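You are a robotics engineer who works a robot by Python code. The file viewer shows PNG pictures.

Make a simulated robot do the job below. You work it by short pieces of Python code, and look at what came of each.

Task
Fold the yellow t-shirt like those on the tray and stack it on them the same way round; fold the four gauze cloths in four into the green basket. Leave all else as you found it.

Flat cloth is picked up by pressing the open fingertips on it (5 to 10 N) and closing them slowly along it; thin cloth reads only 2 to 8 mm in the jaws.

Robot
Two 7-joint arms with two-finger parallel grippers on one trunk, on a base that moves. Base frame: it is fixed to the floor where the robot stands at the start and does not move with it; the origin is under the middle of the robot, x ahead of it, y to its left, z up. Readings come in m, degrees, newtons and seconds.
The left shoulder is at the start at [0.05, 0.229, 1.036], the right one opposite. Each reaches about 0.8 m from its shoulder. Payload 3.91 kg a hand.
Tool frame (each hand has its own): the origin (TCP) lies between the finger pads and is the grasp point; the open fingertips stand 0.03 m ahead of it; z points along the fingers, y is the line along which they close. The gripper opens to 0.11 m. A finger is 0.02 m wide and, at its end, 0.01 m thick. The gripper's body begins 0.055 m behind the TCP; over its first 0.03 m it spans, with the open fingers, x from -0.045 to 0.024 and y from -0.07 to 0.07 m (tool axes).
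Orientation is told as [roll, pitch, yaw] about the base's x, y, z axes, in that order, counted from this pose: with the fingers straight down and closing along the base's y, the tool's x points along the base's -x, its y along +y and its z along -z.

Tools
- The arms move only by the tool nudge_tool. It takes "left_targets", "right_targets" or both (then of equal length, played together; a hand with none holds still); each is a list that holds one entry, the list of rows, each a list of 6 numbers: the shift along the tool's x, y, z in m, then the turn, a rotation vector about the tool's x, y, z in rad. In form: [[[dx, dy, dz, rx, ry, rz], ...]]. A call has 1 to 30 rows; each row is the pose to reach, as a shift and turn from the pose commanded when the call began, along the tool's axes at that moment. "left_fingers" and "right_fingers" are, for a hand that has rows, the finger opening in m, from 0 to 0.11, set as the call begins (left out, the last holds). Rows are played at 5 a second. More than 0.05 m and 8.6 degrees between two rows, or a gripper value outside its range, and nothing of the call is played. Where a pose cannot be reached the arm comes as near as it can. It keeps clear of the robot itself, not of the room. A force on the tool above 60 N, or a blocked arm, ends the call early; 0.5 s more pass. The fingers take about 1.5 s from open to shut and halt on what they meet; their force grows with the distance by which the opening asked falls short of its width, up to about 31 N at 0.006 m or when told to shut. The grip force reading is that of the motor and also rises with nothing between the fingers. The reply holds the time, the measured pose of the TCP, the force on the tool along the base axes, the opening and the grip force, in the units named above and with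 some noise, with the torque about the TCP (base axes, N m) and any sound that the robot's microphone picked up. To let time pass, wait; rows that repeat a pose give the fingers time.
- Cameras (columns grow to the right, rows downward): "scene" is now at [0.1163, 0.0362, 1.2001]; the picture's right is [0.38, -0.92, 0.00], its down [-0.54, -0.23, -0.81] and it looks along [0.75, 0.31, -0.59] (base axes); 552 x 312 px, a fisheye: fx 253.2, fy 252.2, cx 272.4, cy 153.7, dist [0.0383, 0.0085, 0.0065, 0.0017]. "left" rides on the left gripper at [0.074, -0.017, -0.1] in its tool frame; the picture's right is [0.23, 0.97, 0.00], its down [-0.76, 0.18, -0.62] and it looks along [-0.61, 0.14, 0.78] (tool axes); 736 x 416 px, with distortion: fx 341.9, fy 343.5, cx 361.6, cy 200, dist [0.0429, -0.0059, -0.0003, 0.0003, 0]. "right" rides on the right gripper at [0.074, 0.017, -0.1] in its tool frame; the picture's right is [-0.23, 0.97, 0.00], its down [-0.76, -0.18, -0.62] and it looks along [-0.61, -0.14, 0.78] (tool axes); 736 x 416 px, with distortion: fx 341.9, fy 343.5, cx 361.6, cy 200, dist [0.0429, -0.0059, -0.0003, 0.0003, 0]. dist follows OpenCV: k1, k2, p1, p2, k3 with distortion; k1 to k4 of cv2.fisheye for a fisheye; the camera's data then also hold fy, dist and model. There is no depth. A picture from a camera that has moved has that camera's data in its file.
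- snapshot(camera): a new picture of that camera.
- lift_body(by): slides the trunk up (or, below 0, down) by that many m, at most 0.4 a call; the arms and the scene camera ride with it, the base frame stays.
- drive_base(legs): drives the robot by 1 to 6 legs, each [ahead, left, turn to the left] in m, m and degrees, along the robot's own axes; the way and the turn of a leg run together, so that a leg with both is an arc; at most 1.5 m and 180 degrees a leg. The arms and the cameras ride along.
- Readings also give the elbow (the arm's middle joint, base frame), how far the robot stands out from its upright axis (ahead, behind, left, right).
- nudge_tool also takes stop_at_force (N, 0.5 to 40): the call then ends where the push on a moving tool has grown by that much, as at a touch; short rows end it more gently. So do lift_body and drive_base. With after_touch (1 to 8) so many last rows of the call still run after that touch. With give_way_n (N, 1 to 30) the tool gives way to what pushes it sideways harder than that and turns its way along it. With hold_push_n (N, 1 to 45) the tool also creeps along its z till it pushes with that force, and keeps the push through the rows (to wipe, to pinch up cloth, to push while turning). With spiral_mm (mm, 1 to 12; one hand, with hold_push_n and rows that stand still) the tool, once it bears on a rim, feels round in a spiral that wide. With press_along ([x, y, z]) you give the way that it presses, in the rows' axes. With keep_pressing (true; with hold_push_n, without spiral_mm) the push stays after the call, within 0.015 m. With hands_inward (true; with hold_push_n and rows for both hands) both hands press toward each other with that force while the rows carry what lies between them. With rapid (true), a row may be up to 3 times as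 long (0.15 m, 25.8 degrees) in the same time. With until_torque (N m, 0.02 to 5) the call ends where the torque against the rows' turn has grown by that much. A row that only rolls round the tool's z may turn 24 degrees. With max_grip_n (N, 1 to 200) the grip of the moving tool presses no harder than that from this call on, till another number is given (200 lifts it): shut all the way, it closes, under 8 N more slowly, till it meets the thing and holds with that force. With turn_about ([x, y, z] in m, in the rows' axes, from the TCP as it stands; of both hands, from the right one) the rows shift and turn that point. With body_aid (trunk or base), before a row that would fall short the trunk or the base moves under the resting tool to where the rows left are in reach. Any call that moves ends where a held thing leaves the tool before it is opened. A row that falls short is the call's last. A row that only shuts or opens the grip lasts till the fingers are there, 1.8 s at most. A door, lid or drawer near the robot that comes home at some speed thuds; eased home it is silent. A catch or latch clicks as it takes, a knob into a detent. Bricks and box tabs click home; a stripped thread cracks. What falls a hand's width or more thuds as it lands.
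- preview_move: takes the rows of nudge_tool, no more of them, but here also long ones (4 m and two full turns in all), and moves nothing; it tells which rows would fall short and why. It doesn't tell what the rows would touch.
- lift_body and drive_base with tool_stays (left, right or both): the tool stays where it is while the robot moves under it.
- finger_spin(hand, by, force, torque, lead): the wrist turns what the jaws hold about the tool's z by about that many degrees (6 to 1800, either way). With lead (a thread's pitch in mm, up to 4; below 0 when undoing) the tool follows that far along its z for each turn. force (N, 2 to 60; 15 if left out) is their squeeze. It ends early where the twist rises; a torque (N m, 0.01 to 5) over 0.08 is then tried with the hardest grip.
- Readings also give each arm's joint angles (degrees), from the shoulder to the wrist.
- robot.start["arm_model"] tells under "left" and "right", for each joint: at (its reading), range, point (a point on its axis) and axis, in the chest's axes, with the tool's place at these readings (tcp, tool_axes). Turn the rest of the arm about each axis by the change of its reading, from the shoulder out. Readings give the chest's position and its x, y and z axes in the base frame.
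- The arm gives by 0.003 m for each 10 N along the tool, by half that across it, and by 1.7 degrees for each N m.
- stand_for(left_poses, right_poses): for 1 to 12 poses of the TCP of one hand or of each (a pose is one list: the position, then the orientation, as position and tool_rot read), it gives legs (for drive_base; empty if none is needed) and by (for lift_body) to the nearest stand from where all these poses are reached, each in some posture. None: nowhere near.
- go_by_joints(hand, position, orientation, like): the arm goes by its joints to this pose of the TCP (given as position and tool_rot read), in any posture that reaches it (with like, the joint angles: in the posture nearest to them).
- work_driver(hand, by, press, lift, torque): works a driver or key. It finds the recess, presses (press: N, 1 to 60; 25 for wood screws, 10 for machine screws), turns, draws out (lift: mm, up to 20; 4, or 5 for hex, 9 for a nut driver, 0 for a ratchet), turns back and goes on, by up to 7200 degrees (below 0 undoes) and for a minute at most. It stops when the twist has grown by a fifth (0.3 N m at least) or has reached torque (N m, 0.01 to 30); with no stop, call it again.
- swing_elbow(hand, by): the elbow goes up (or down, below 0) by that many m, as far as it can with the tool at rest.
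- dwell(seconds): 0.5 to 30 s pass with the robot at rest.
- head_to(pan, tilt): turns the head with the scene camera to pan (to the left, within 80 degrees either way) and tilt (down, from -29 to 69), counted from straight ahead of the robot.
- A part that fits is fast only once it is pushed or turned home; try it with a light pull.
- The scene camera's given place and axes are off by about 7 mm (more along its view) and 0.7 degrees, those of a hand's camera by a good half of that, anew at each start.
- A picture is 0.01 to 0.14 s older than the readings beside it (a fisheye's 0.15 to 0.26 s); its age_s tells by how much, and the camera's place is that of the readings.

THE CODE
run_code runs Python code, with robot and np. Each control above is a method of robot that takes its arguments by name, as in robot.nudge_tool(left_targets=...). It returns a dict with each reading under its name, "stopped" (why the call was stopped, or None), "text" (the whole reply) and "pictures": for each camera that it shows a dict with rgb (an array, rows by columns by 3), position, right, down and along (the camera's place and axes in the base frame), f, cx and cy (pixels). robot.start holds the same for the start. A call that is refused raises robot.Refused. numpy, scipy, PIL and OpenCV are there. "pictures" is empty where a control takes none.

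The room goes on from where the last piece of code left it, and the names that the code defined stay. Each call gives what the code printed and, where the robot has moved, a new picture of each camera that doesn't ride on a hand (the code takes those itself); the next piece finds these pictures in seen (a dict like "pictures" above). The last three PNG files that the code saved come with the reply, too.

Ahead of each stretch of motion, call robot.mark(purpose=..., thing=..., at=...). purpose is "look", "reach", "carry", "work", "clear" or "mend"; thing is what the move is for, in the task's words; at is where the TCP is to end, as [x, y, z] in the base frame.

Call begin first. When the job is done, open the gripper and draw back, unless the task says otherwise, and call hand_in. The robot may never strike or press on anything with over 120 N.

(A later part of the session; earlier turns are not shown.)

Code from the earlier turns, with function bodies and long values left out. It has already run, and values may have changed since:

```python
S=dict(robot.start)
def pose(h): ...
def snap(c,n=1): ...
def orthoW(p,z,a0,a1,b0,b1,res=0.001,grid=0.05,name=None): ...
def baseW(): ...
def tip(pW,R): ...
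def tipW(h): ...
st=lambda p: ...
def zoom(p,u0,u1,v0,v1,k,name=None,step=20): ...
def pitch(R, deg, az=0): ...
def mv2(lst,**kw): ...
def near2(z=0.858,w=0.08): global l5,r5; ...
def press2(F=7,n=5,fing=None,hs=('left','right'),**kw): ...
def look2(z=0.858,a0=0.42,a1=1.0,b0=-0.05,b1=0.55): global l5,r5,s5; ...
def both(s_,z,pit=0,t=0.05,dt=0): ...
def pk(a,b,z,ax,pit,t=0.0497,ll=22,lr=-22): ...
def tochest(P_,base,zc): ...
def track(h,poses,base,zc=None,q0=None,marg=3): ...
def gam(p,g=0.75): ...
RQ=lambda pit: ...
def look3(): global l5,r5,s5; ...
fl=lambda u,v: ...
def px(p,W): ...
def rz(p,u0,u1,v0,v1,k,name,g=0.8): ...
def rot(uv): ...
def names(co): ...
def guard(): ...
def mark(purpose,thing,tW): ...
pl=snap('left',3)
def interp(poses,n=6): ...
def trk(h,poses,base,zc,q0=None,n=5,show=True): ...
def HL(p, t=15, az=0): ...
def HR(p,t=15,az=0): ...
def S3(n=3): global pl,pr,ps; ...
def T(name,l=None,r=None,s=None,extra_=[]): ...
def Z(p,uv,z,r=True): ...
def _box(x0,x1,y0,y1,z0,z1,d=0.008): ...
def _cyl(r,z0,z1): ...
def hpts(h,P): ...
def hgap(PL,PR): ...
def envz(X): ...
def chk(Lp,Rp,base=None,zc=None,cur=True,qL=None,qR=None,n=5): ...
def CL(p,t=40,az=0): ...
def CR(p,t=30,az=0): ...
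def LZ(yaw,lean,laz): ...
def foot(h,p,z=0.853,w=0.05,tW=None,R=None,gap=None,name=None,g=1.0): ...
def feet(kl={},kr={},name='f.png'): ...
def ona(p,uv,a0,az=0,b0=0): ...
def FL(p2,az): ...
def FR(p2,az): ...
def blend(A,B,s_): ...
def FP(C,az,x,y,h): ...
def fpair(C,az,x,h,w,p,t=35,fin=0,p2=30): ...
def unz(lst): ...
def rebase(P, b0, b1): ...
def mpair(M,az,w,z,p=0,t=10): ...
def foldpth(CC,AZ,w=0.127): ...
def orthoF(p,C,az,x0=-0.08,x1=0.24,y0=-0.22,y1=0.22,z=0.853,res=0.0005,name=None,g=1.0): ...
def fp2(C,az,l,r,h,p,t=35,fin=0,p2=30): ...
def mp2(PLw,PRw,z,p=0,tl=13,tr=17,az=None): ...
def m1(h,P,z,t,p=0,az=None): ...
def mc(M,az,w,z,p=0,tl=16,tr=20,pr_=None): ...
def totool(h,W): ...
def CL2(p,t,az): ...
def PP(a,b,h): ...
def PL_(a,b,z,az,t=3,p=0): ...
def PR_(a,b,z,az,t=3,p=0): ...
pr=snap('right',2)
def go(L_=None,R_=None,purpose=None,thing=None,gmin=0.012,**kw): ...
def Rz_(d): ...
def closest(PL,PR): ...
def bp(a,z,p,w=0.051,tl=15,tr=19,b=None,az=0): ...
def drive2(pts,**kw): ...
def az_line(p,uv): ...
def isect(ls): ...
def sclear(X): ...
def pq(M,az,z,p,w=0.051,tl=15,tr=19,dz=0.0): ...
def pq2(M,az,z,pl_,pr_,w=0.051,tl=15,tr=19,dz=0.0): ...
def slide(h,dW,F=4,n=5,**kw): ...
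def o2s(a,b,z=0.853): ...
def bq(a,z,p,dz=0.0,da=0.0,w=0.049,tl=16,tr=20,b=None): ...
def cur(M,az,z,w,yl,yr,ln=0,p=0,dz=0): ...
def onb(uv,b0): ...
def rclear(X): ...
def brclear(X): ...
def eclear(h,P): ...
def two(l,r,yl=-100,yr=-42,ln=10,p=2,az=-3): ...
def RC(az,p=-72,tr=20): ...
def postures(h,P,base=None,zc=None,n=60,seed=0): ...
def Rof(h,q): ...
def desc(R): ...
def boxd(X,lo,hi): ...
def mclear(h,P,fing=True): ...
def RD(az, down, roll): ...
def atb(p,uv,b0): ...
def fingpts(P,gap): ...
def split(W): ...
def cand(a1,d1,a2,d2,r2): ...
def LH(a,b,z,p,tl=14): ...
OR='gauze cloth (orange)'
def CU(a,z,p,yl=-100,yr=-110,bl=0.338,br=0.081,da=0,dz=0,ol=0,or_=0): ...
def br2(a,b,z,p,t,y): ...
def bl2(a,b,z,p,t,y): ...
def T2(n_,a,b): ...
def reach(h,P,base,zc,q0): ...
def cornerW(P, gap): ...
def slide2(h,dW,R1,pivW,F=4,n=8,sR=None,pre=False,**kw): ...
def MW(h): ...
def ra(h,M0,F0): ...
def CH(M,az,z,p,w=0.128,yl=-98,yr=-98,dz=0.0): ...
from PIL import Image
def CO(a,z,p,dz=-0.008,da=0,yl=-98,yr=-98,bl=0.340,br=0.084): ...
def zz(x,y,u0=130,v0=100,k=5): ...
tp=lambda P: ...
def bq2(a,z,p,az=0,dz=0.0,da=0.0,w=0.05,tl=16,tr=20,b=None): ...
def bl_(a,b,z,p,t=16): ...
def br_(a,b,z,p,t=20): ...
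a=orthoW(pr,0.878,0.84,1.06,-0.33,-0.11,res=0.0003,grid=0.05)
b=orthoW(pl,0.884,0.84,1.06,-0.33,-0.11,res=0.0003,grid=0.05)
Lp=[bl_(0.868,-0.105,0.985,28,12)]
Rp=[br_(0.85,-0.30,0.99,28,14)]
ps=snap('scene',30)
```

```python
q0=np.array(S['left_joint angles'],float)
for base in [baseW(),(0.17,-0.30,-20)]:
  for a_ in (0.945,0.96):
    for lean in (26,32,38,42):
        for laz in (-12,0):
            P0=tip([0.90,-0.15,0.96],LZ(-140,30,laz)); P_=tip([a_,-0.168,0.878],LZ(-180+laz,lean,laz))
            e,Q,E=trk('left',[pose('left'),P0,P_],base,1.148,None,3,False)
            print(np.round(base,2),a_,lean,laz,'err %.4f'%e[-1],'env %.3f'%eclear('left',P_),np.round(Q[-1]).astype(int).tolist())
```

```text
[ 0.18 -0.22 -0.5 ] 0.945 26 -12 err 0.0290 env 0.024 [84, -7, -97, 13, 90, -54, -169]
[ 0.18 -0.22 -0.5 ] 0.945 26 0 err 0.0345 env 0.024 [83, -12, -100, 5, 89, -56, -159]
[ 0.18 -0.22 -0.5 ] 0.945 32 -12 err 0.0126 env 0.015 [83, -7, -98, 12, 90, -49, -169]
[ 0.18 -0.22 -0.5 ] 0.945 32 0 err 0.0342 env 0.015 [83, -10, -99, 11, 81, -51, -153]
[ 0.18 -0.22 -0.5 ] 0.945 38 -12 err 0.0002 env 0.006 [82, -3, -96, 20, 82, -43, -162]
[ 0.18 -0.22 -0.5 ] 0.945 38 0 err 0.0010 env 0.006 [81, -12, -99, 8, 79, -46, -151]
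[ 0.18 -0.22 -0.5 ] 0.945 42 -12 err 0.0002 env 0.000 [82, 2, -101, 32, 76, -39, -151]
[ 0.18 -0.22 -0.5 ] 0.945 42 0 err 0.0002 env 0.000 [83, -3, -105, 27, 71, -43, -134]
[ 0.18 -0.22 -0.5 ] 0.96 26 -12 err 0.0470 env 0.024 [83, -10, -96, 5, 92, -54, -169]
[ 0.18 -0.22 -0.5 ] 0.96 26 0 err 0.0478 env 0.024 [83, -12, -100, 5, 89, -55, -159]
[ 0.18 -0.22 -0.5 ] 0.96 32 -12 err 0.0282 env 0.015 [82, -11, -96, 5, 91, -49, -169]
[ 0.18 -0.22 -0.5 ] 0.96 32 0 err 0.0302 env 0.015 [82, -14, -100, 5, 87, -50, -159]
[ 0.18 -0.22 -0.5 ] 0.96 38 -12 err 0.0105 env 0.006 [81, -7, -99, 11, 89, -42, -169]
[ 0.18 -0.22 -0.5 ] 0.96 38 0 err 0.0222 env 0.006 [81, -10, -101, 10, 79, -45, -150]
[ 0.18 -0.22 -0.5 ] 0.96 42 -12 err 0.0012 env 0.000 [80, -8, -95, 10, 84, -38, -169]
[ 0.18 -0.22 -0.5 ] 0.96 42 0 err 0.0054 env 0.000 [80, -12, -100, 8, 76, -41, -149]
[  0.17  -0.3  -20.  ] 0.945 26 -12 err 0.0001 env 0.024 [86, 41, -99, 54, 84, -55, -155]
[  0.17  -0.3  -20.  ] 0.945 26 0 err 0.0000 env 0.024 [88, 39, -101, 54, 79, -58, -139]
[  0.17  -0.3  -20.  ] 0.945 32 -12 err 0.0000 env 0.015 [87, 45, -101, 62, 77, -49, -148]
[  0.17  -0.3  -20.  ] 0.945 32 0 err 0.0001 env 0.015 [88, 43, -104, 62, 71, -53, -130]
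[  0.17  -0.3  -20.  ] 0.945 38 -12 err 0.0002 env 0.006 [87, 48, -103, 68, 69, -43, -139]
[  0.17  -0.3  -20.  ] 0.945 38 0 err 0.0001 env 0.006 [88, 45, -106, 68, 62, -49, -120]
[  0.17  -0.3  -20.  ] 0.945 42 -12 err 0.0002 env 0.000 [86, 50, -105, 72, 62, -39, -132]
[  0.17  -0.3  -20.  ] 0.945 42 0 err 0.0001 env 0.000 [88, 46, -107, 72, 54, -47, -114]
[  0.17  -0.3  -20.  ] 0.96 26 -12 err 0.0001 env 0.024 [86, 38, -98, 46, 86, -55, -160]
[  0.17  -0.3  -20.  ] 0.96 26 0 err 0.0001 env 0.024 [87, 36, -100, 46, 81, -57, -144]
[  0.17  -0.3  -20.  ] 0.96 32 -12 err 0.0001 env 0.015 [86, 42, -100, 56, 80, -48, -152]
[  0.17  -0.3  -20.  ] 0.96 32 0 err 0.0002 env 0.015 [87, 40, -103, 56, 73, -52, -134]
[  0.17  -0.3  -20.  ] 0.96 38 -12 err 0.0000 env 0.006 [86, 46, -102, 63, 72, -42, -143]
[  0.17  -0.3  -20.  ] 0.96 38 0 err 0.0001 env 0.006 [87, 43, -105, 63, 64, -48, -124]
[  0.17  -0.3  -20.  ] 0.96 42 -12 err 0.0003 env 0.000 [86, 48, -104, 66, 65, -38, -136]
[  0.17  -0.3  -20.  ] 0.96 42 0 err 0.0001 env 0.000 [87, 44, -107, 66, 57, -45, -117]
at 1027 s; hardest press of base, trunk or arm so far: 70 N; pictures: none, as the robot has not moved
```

```python
b2=(0.168,-0.30,-20)
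Lq=[bl_(0.915,-0.145,0.965,20,10),bl_(0.940,-0.158,0.925,18,10),bl_(0.951,-0.158,0.879,18,10)]
e,Q,E=trk('left',[pose('left')]+Lq,b2,1.148,None,3,False); print(np.round(e,4),np.round(Q[-1]),[round(eclear('left',P),3) for P in Lq])
Rq=[tip([0.70,-0.46,1.06],LZ(-95,25,-10))]
e,Q,E=trk('right',[pose('right')]+Rq,baseW(),1.148,None,3,False); print(np.round(e,4),np.round(Q[-1]),E[-1])
e,Q,E=trk('right',Rq+Rq,b2,1.148,Q[-1],3,False); print(np.round(e,4),np.round(Q[-1]),E[-1])
```

```text
[0.     0.0001 0.0001 0.0001 0.0001 0.0001 0.0001 0.0001 0.0001 0.0001] [ 84.  35. -91.  35.  95. -63. -73.] [np.float64(0.07), np.float64(0.068), np.float64(0.022)]
[0.     0.0002 0.0002 0.0001] [ 133.   44. -125.  106.  -85.   69.  -29.] [ 0.4028 -0.6597  1.2992]
[0.0001 0.0001 0.0001 0.0001] [ 121.    6. -112.   80.  -78.   66.  -34.] [ 0.384  -0.6394  1.3024]
at 1027 s; hardest press of base, trunk or arm so far: 70 N; pictures: none, as the robot has not moved
```

```python
ok=go(None,Rq,'clear',OR,v=0.16,w=30,rf=0.06)
mark('reach',OR,[0.857,-0.10,1.011])
drive2([b2],tool_stays='both')
print(tipW('left'),tipW('right'))
ok=go(Lq[:2],None,'work',OR,v=0.1,w=25,lf=0.02)
S3(4)
rz(pl,160,560,180,416,3,'a.png'); zoom(ps,110,260,90,210,6,'c.png',10)
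```

```text
min gap 0.132 env 0.087 elbR b -0.66
preview 8 rows: every row is in reach
  > right joints allow a turn about the tool's z of: [200.0, -140.0]
  > hardest press of base, trunk or arm so far: 70 N
  > stops so far: 2
  right [0.7819, -0.2667, 1.0873] [24.9, -2.0, -80.4] F [0.1, 1.0, 0.6] gap 0.0603 0.2 q [132.0, 45.2, -124.0, 106.3, -86.0, 69.4, -29.5]
  t 1029.4 base [0.2292, -0.1717, 14.3] chest [0.2282, -0.1695, 1.1506]
  > hardest press of base, trunk or arm so far: 70 N
  > stops so far: 2
  left [0.8516, 0.1201, 1.0101] [28.8, -10.6, -81.4] F [0.1, 1.1, 0.1] gap 0.04 0.0 q [94.4, 66.5, -91.6, 85.1, 83.7, -63.0, -53.2]
  right [0.7819, -0.2693, 1.0868] [24.6, -2.2, -80.5] F [0.6, 0.7, 0.3] gap 0.0603 0.0 q [120.3, 6.9, -111.7, 79.9, -78.4, 66.7, -34.8]
  t 1032.9 base [0.2362, -0.2448, -5.4] chest [0.2377, -0.2457, 1.15]
  legs [[0.004, -0.076, -19.5]] took 3.5 baseW [  0.166  -0.297 -20.2  ]
[ 0.8679 -0.1078  0.9843] [ 0.6995 -0.4623  1.0595]
min gap 0.236 env 0.068 elbR b -0.64
preview 7 rows: every row is in reach
  > left joints allow a turn about the tool's z of: [100.0, -240.0]
  > hardest press of base, trunk or arm so far: 70 N
  > stops so far: 2
  left [0.9385, 0.0899, 0.9525] [18.3, -9.6, -78.5] F [0.1, 1.1, 0.1] gap 0.02 0.0 q [87.6, 39.8, -89.0, 44.0, 91.3, -67.8, -67.9]
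  t 1034.7 base [0.2362, -0.2448, -5.4] chest [0.2377, -0.2457, 1.15]
at 1035 s; hardest press of base, trunk or arm so far: 70 N; pictures: scene, a.png, c.png
```

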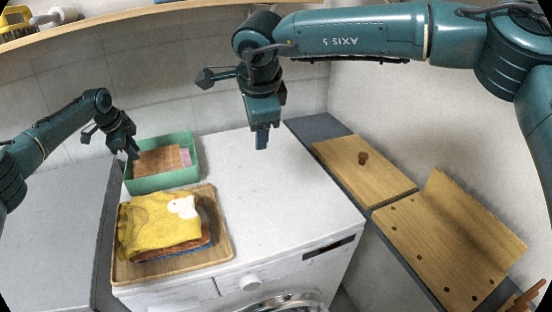

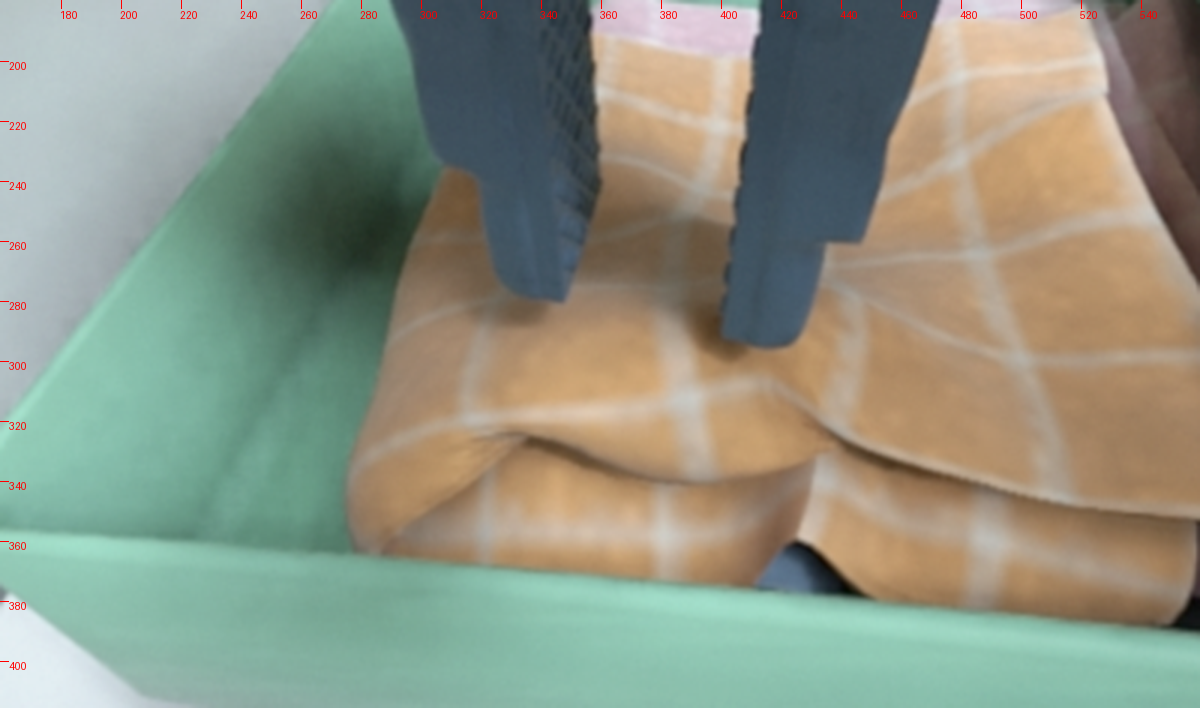

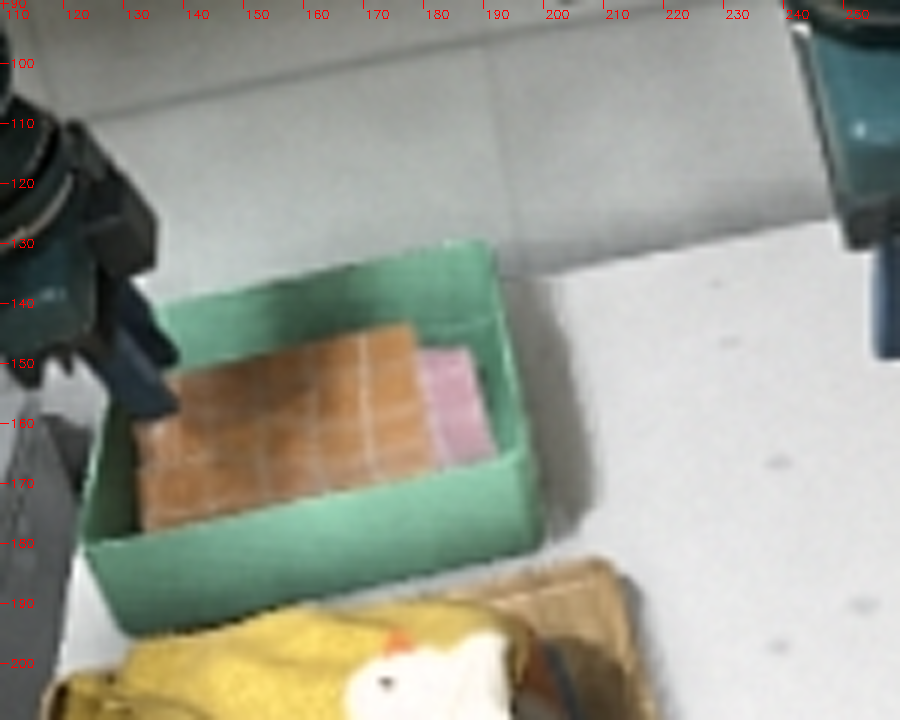

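```python
ok=go([bl_(0.947,-0.158,0.900,17,10),bl_(0.952,-0.158,0.872,15,10)],None,'work',OR,v=0.025,w=20,stop_at_force=3.5)
print(tipW('left'),S['left_wrist_force'])
S3(2); rz(pl,160,560,150,416,2,'b.png')
ok=go([bl_(0.951,-0.158,0.90,16,10),bl_(0.935,-0.150,0.96,20,10)],None,'clear',OR,v=0.07,w=20)
pl_prev=pl
S3(8)
rz(pl,160,560,180,416,3,'a.png'); zoom(ps,110,210,110,210,9,'c.png',10)
```

```text
min gap 0.247 env 0.020 elbR b -0.64
preview 12 rows: every row is in reach
  > left joints allow a turn about the tool's z of: [90.0, -250.0]
  > hardest press of base, trunk or arm so far: 70 N
  > stops so far: 2
  left [0.9519, 0.0933, 0.9016] [15.0, -9.4, -77.6] F [-0.1, 0.6, 1.8] gap 0.02 0.1 q [82.5, 27.5, -85.7, 19.4, 94.1, -67.7, -81.0]
  t 1037.6 base [0.2362, -0.2448, -5.4] chest [0.2375, -0.246, 1.15]
[ 0.9517 -0.158   0.873 ] [-0.1, 0.6, 1.8]
min gap 0.243 env 0.021 elbR b -0.64
preview 8 rows: every row is in reach
  > left joints allow a turn about the tool's z of: [100.0, -230.0]
  > hardest press of base, trunk or arm so far: 70 N
  > stops so far: 2
  left [0.9311, 0.0969, 0.9875] [20.3, -9.6, -78.6] F [0.0, 1.1, -0.1] gap 0.02 0.1 q [91.5, 43.8, -90.3, 50.5, 90.7, -68.8, -65.0]
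  t 1039.7 base [0.2362, -0.2448, -5.4] chest [0.2376, -0.2458, 1.1505]
at 1040 s; hardest press of base, trunk or arm so far: 70 N; pictures: scene, b.png, a.png, c.png
```

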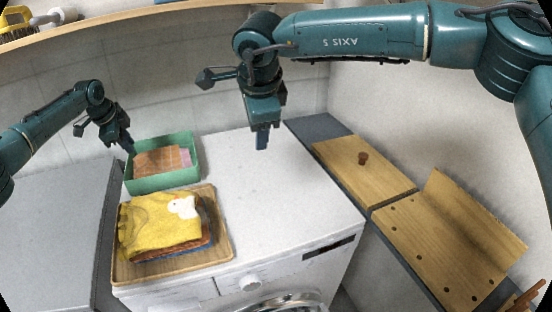

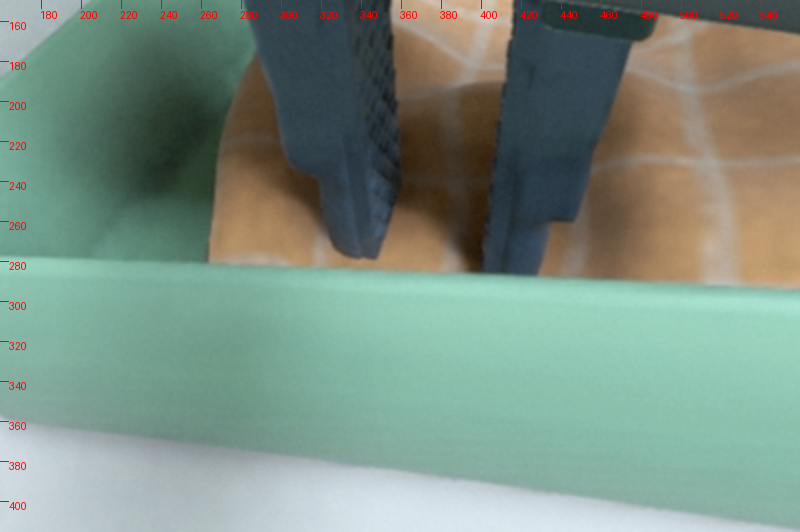

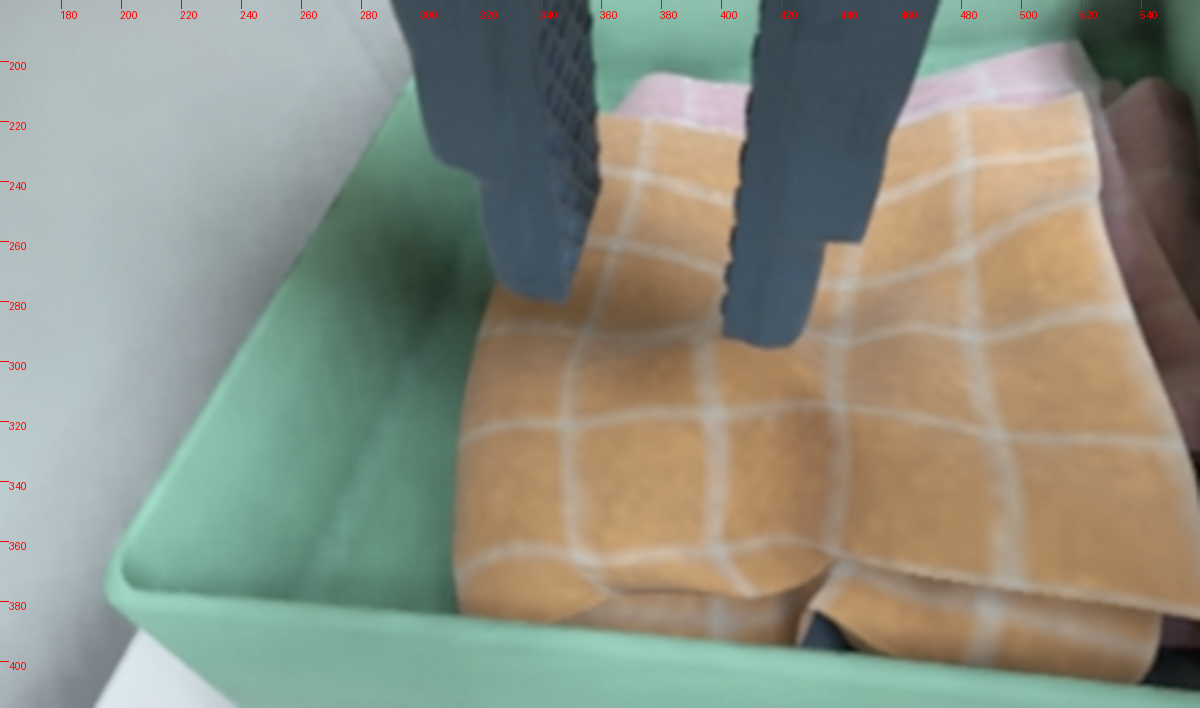

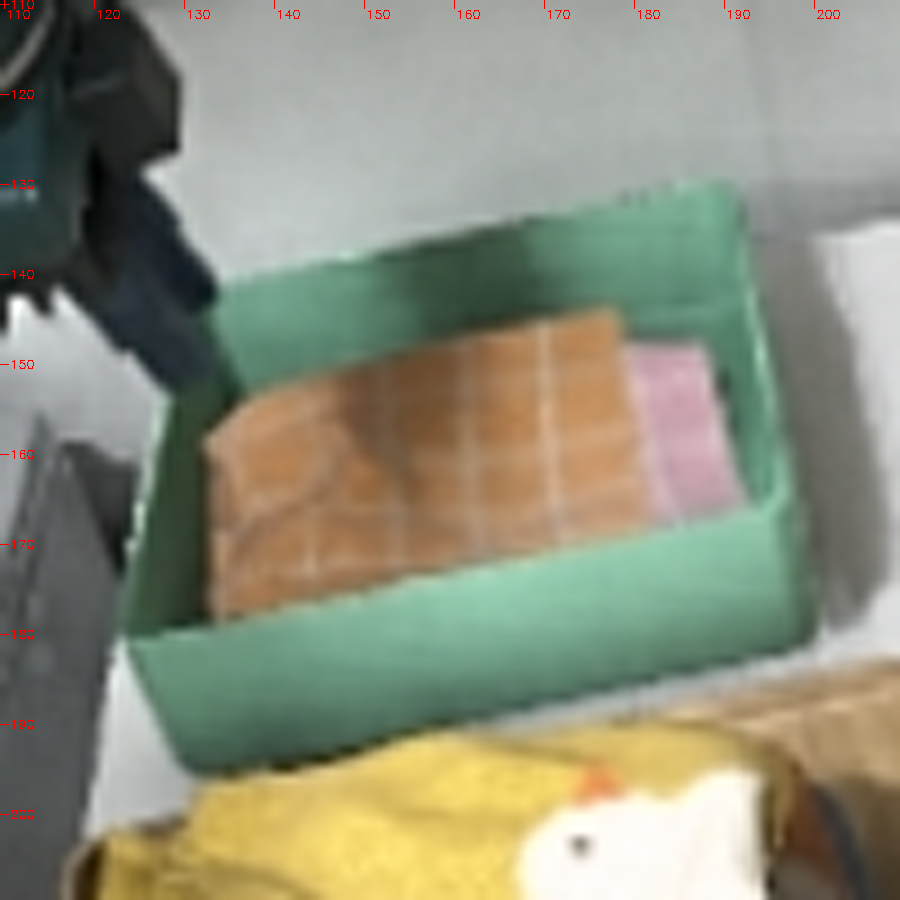

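```python
pl_prev=pl
ok=go([bl_(0.87,-0.125,1.005,24,10)],None,'clear',OR,v=0.12,w=25,lf=0.06)
S3(8)
rz(pl,220,520,180,400,4,'a.png')
```

```text
min gap 0.227 env 0.052 elbR b -0.64
preview 5 rows: every row is in reach
  > left joints allow a turn about the tool's z of: [120.0, -220.0]
  > hardest press of base, trunk or arm so far: 70 N
  > stops so far: 2
  left [0.8599, 0.1034, 1.0318] [24.4, -9.4, -79.2] F [0.1, 0.9, -0.1] gap 0.06 0.1 q [97.9, 61.0, -91.9, 80.3, 85.7, -70.5, -51.7]
  t 1041.2 base [0.2363, -0.2448, -5.4] chest [0.2378, -0.2458, 1.1499]
at 1041 s; hardest press of base, trunk or arm so far: 70 N; pictures: scene, a.png
```

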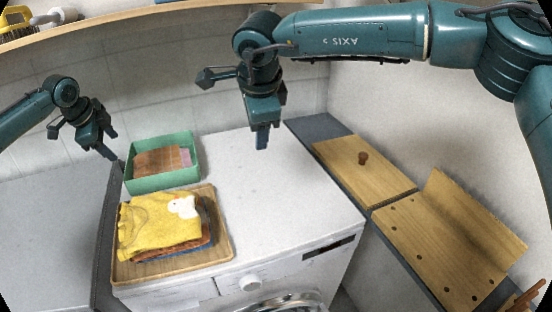

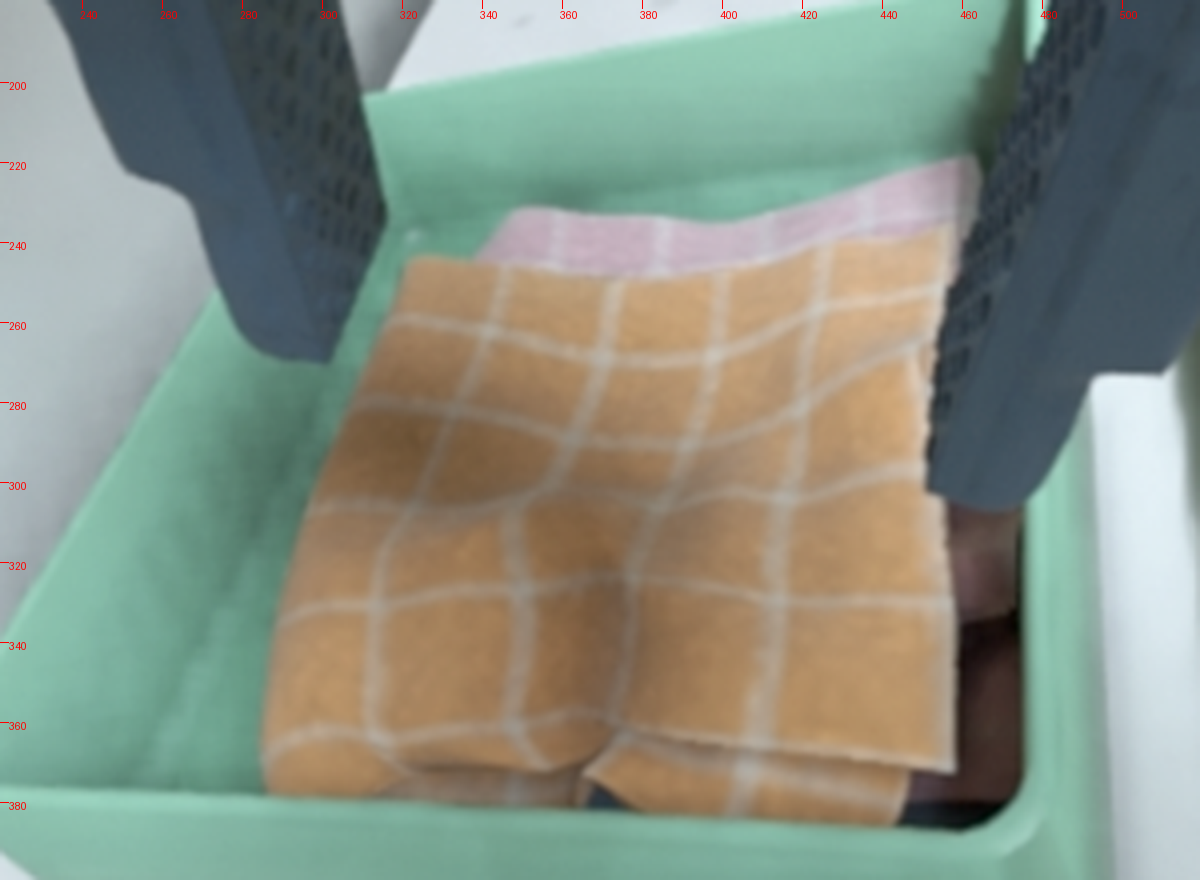

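```python
for nm,a_,b_ in [('t4 c5',(351,364),(313,363)),('t3 c5',(399,363),(348,361)),('t2 c5',(437,364),(373,360)),('t4 c4',(349,321),(314,330)),('t3 c4',(398,317),(350,326)),('t2 c4',(439,315),(377,323)),('t1 c4',(492,325),(413,329)),('t3 c3',(394,290),(348,305)),('t4 c3',(357,290),(323,306)),('t1 c2',(483,263),(419,282)),('t4 c1',(372,238),(342,262)),('corner',(520,210),(459,235))]:
    T2(nm,a_,b_)
print(Z(pl,(458,372),0.89),Z(pl,(443,386),0.875),Z(pl,(286,374),0.893),Z(pl,(321,244),0.886))
ps=snap('scene',30)
zoom(ps,90,260,120,300,6,'c.png',20)
st=robot.start['pictures']['scene']
Image.fromarray(np.vstack([st['rgb'],np.clip(ps['rgb'],0,255).astype('uint8')]).astype('uint8')).resize((1104,1248)).save('s.png')
```

```text
t4 c5 [ 0.9651 -0.1379  0.8961] [0.0002, 0.0002]
t3 c5 [ 0.9408 -0.1441  0.8887] [0.0002, 0.0002]
t2 c5 [ 0.9197 -0.1443  0.8905] [0.0003, 0.0003]
t4 c4 [ 0.9722 -0.162   0.9004] [0.0006, 0.0006]
t3 c4 [ 0.9443 -0.169   0.8948] [0.0004, 0.0004]
t2 c4 [ 0.9191 -0.1684  0.8987] [0.0006, 0.0006]
t1 c4 [ 0.8918 -0.1661  0.8942] [0.0006, 0.0006]
t3 c3 [ 0.9479 -0.1839  0.9012] [0.0006, 0.0006]
t4 c3 [ 0.9755 -0.1874  0.8971] [0.0005, 0.0005]
t1 c2 [ 0.8965 -0.2172  0.886 ] [0.0, 0.0]
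t4 c1 [ 0.9855 -0.2528  0.8829] [0.0003, 0.0003]
corner [ 0.8691 -0.288   0.8702] [0.0, 0.0]
[ 0.8594 -0.1391  0.89  ] [ 0.8727 -0.137   0.875 ] [ 0.9879 -0.1307  0.893 ] [ 1.0217 -0.2823  0.886 ]
at 1041 s; hardest press of base, trunk or arm so far: 70 N; pictures: c.png, s.png
```

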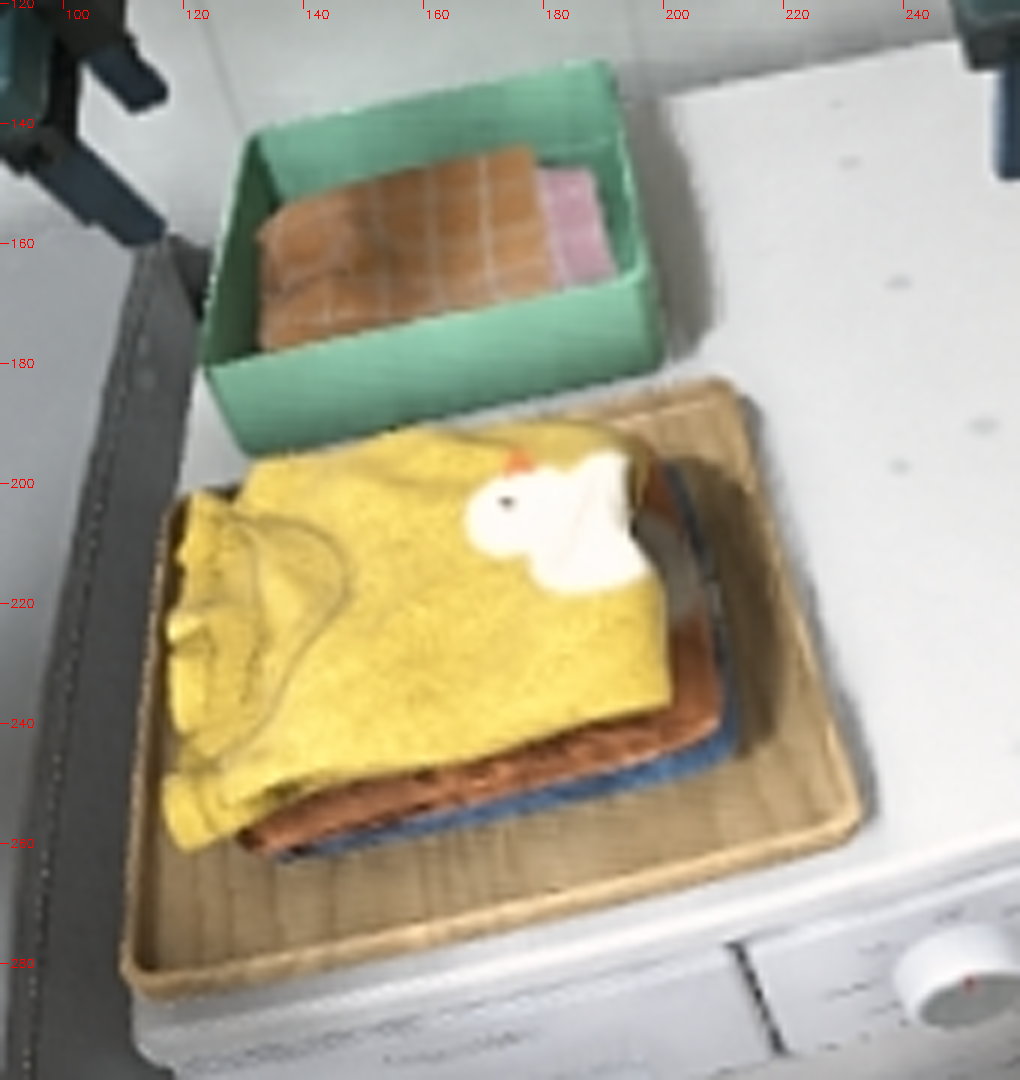

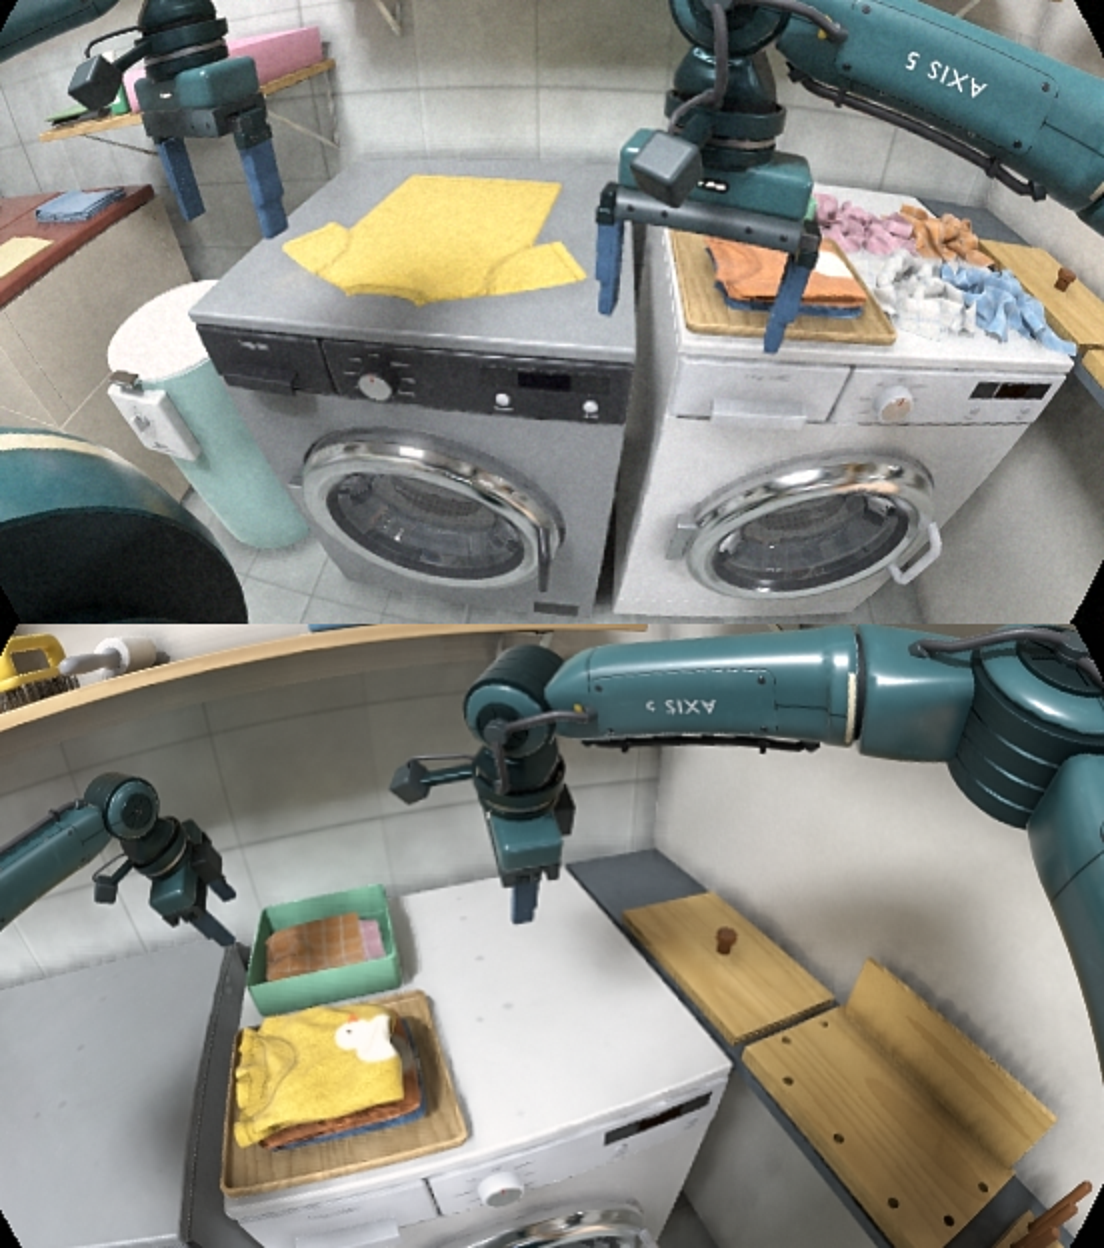

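```python
Lq=[bl_(0.80,-0.07,1.05,24,8),bl_(0.70,0.0,1.08,22,4)]
ok=go(Lq,None,'clear',OR,v=0.18,w=30,lf=0.06)
print(tipW('left'),tipW('right'),S['left_finger_gap'],S['right_finger_gap'])
ps=snap('scene',20)
Image.fromarray(np.clip(ps['rgb'],0,255).astype('uint8')).resize((1104,624)).save('s.png')
S3(4); rz(pl,0,736,0,416,2,'a.png'); rz(pr,0,736,0,416,2,'b.png')
```

```text
min gap 0.231 env 0.059 elbR b -0.64
preview 8 rows: every row is in reach
  > left joints allow a turn about the tool's z of: [120.0, -220.0]
  > hardest press of base, trunk or arm so far: 70 N
  > stops so far: 2
  left [0.6656, 0.1792, 1.108] [22.2, -3.6, -76.7] F [-0.1, 1.2, -0.1] gap 0.06 0.0 q [107.4, 91.8, -80.9, 112.9, 88.3, -95.2, -50.6]
  t 1043.2 base [0.2363, -0.2448, -5.4] chest [0.2377, -0.2458, 1.1499]
[0.7006 0.0012 1.0803] [ 0.6995 -0.4625  1.0595] 0.06 0.0603
at 1043 s; hardest press of base, trunk or arm so far: 70 N; pictures: scene, s.png, a.png, b.png
```

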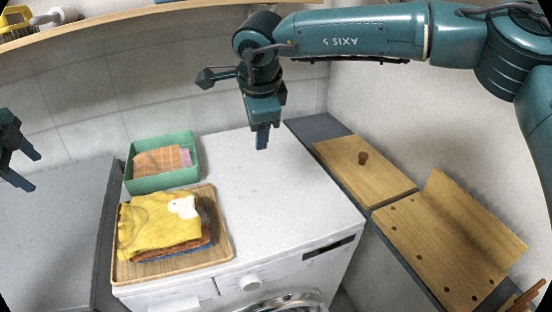

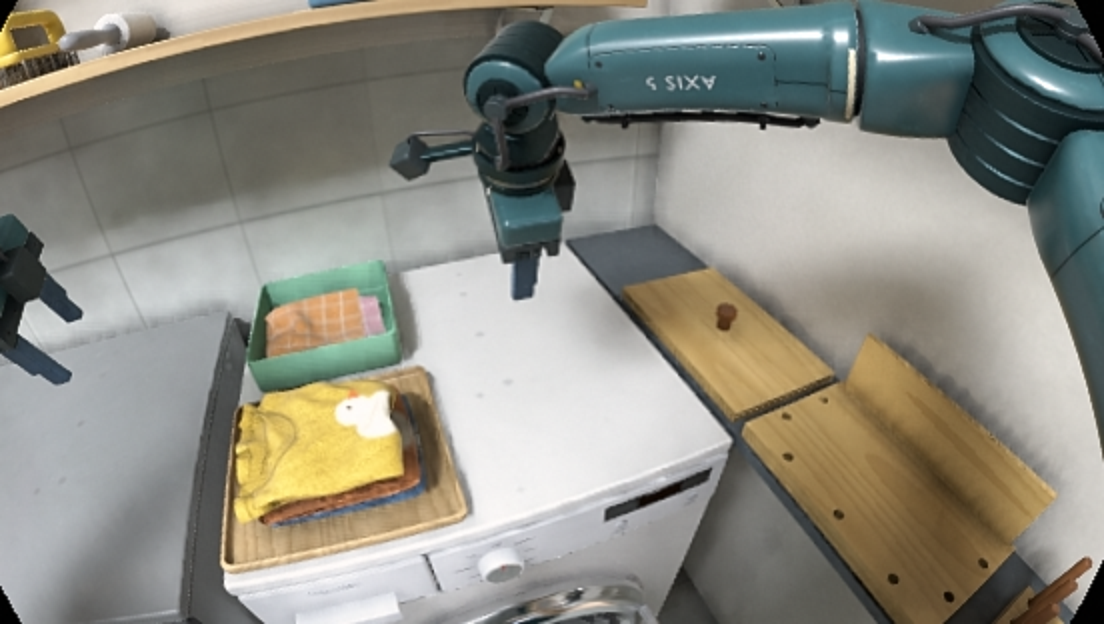

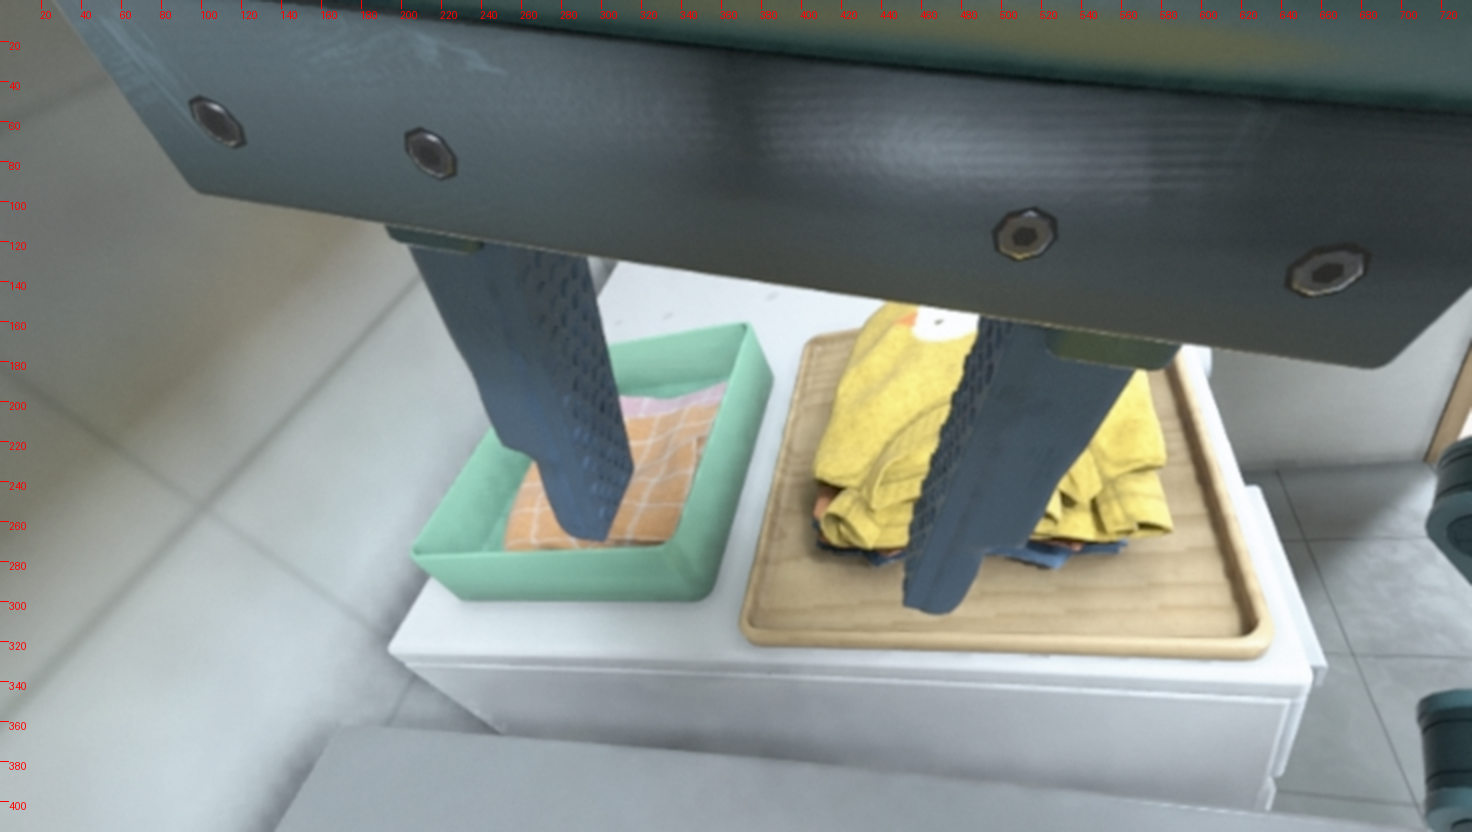

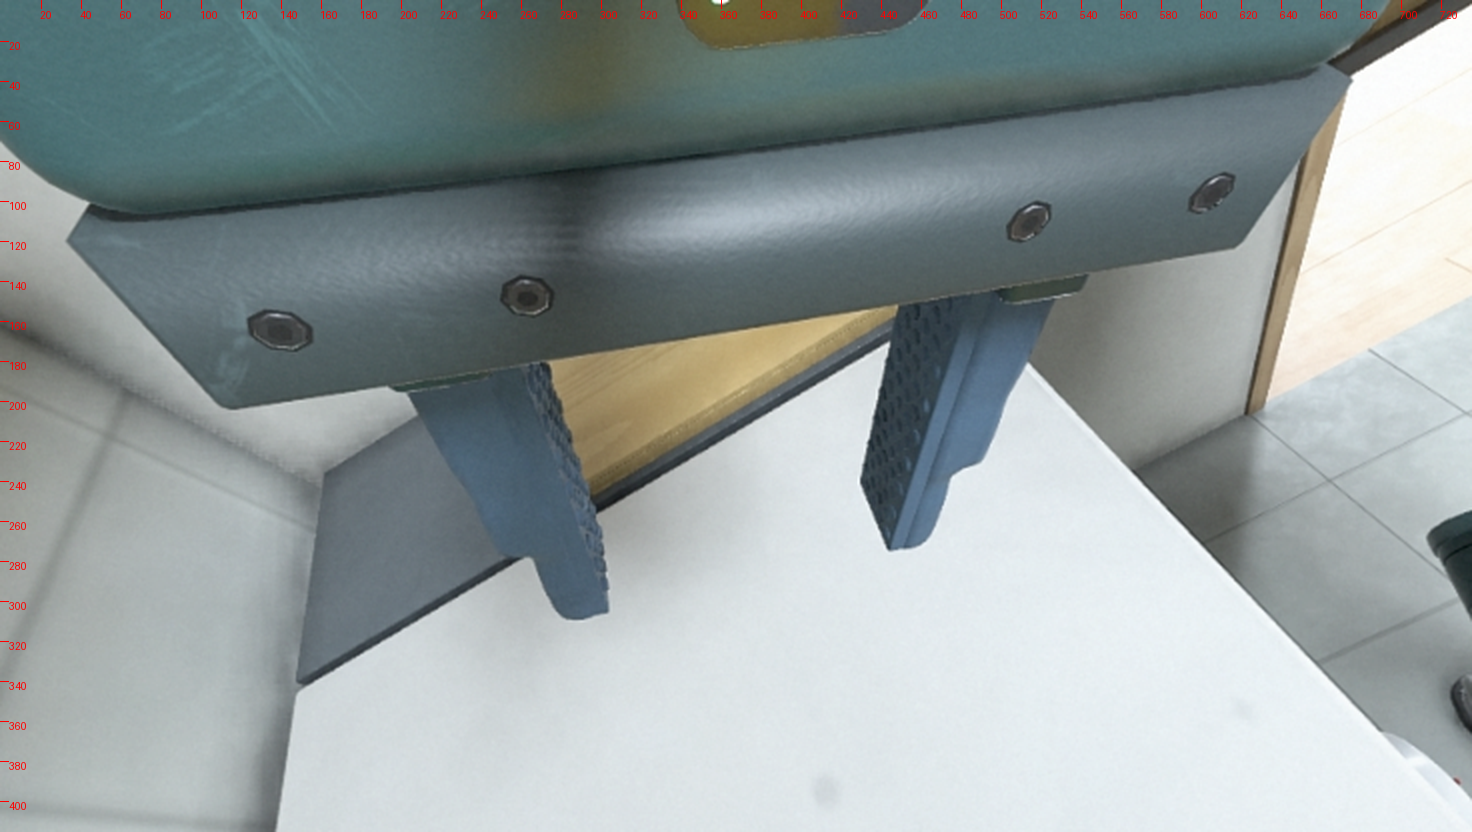

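Request:
hand_in()

```text
Handed in.
```

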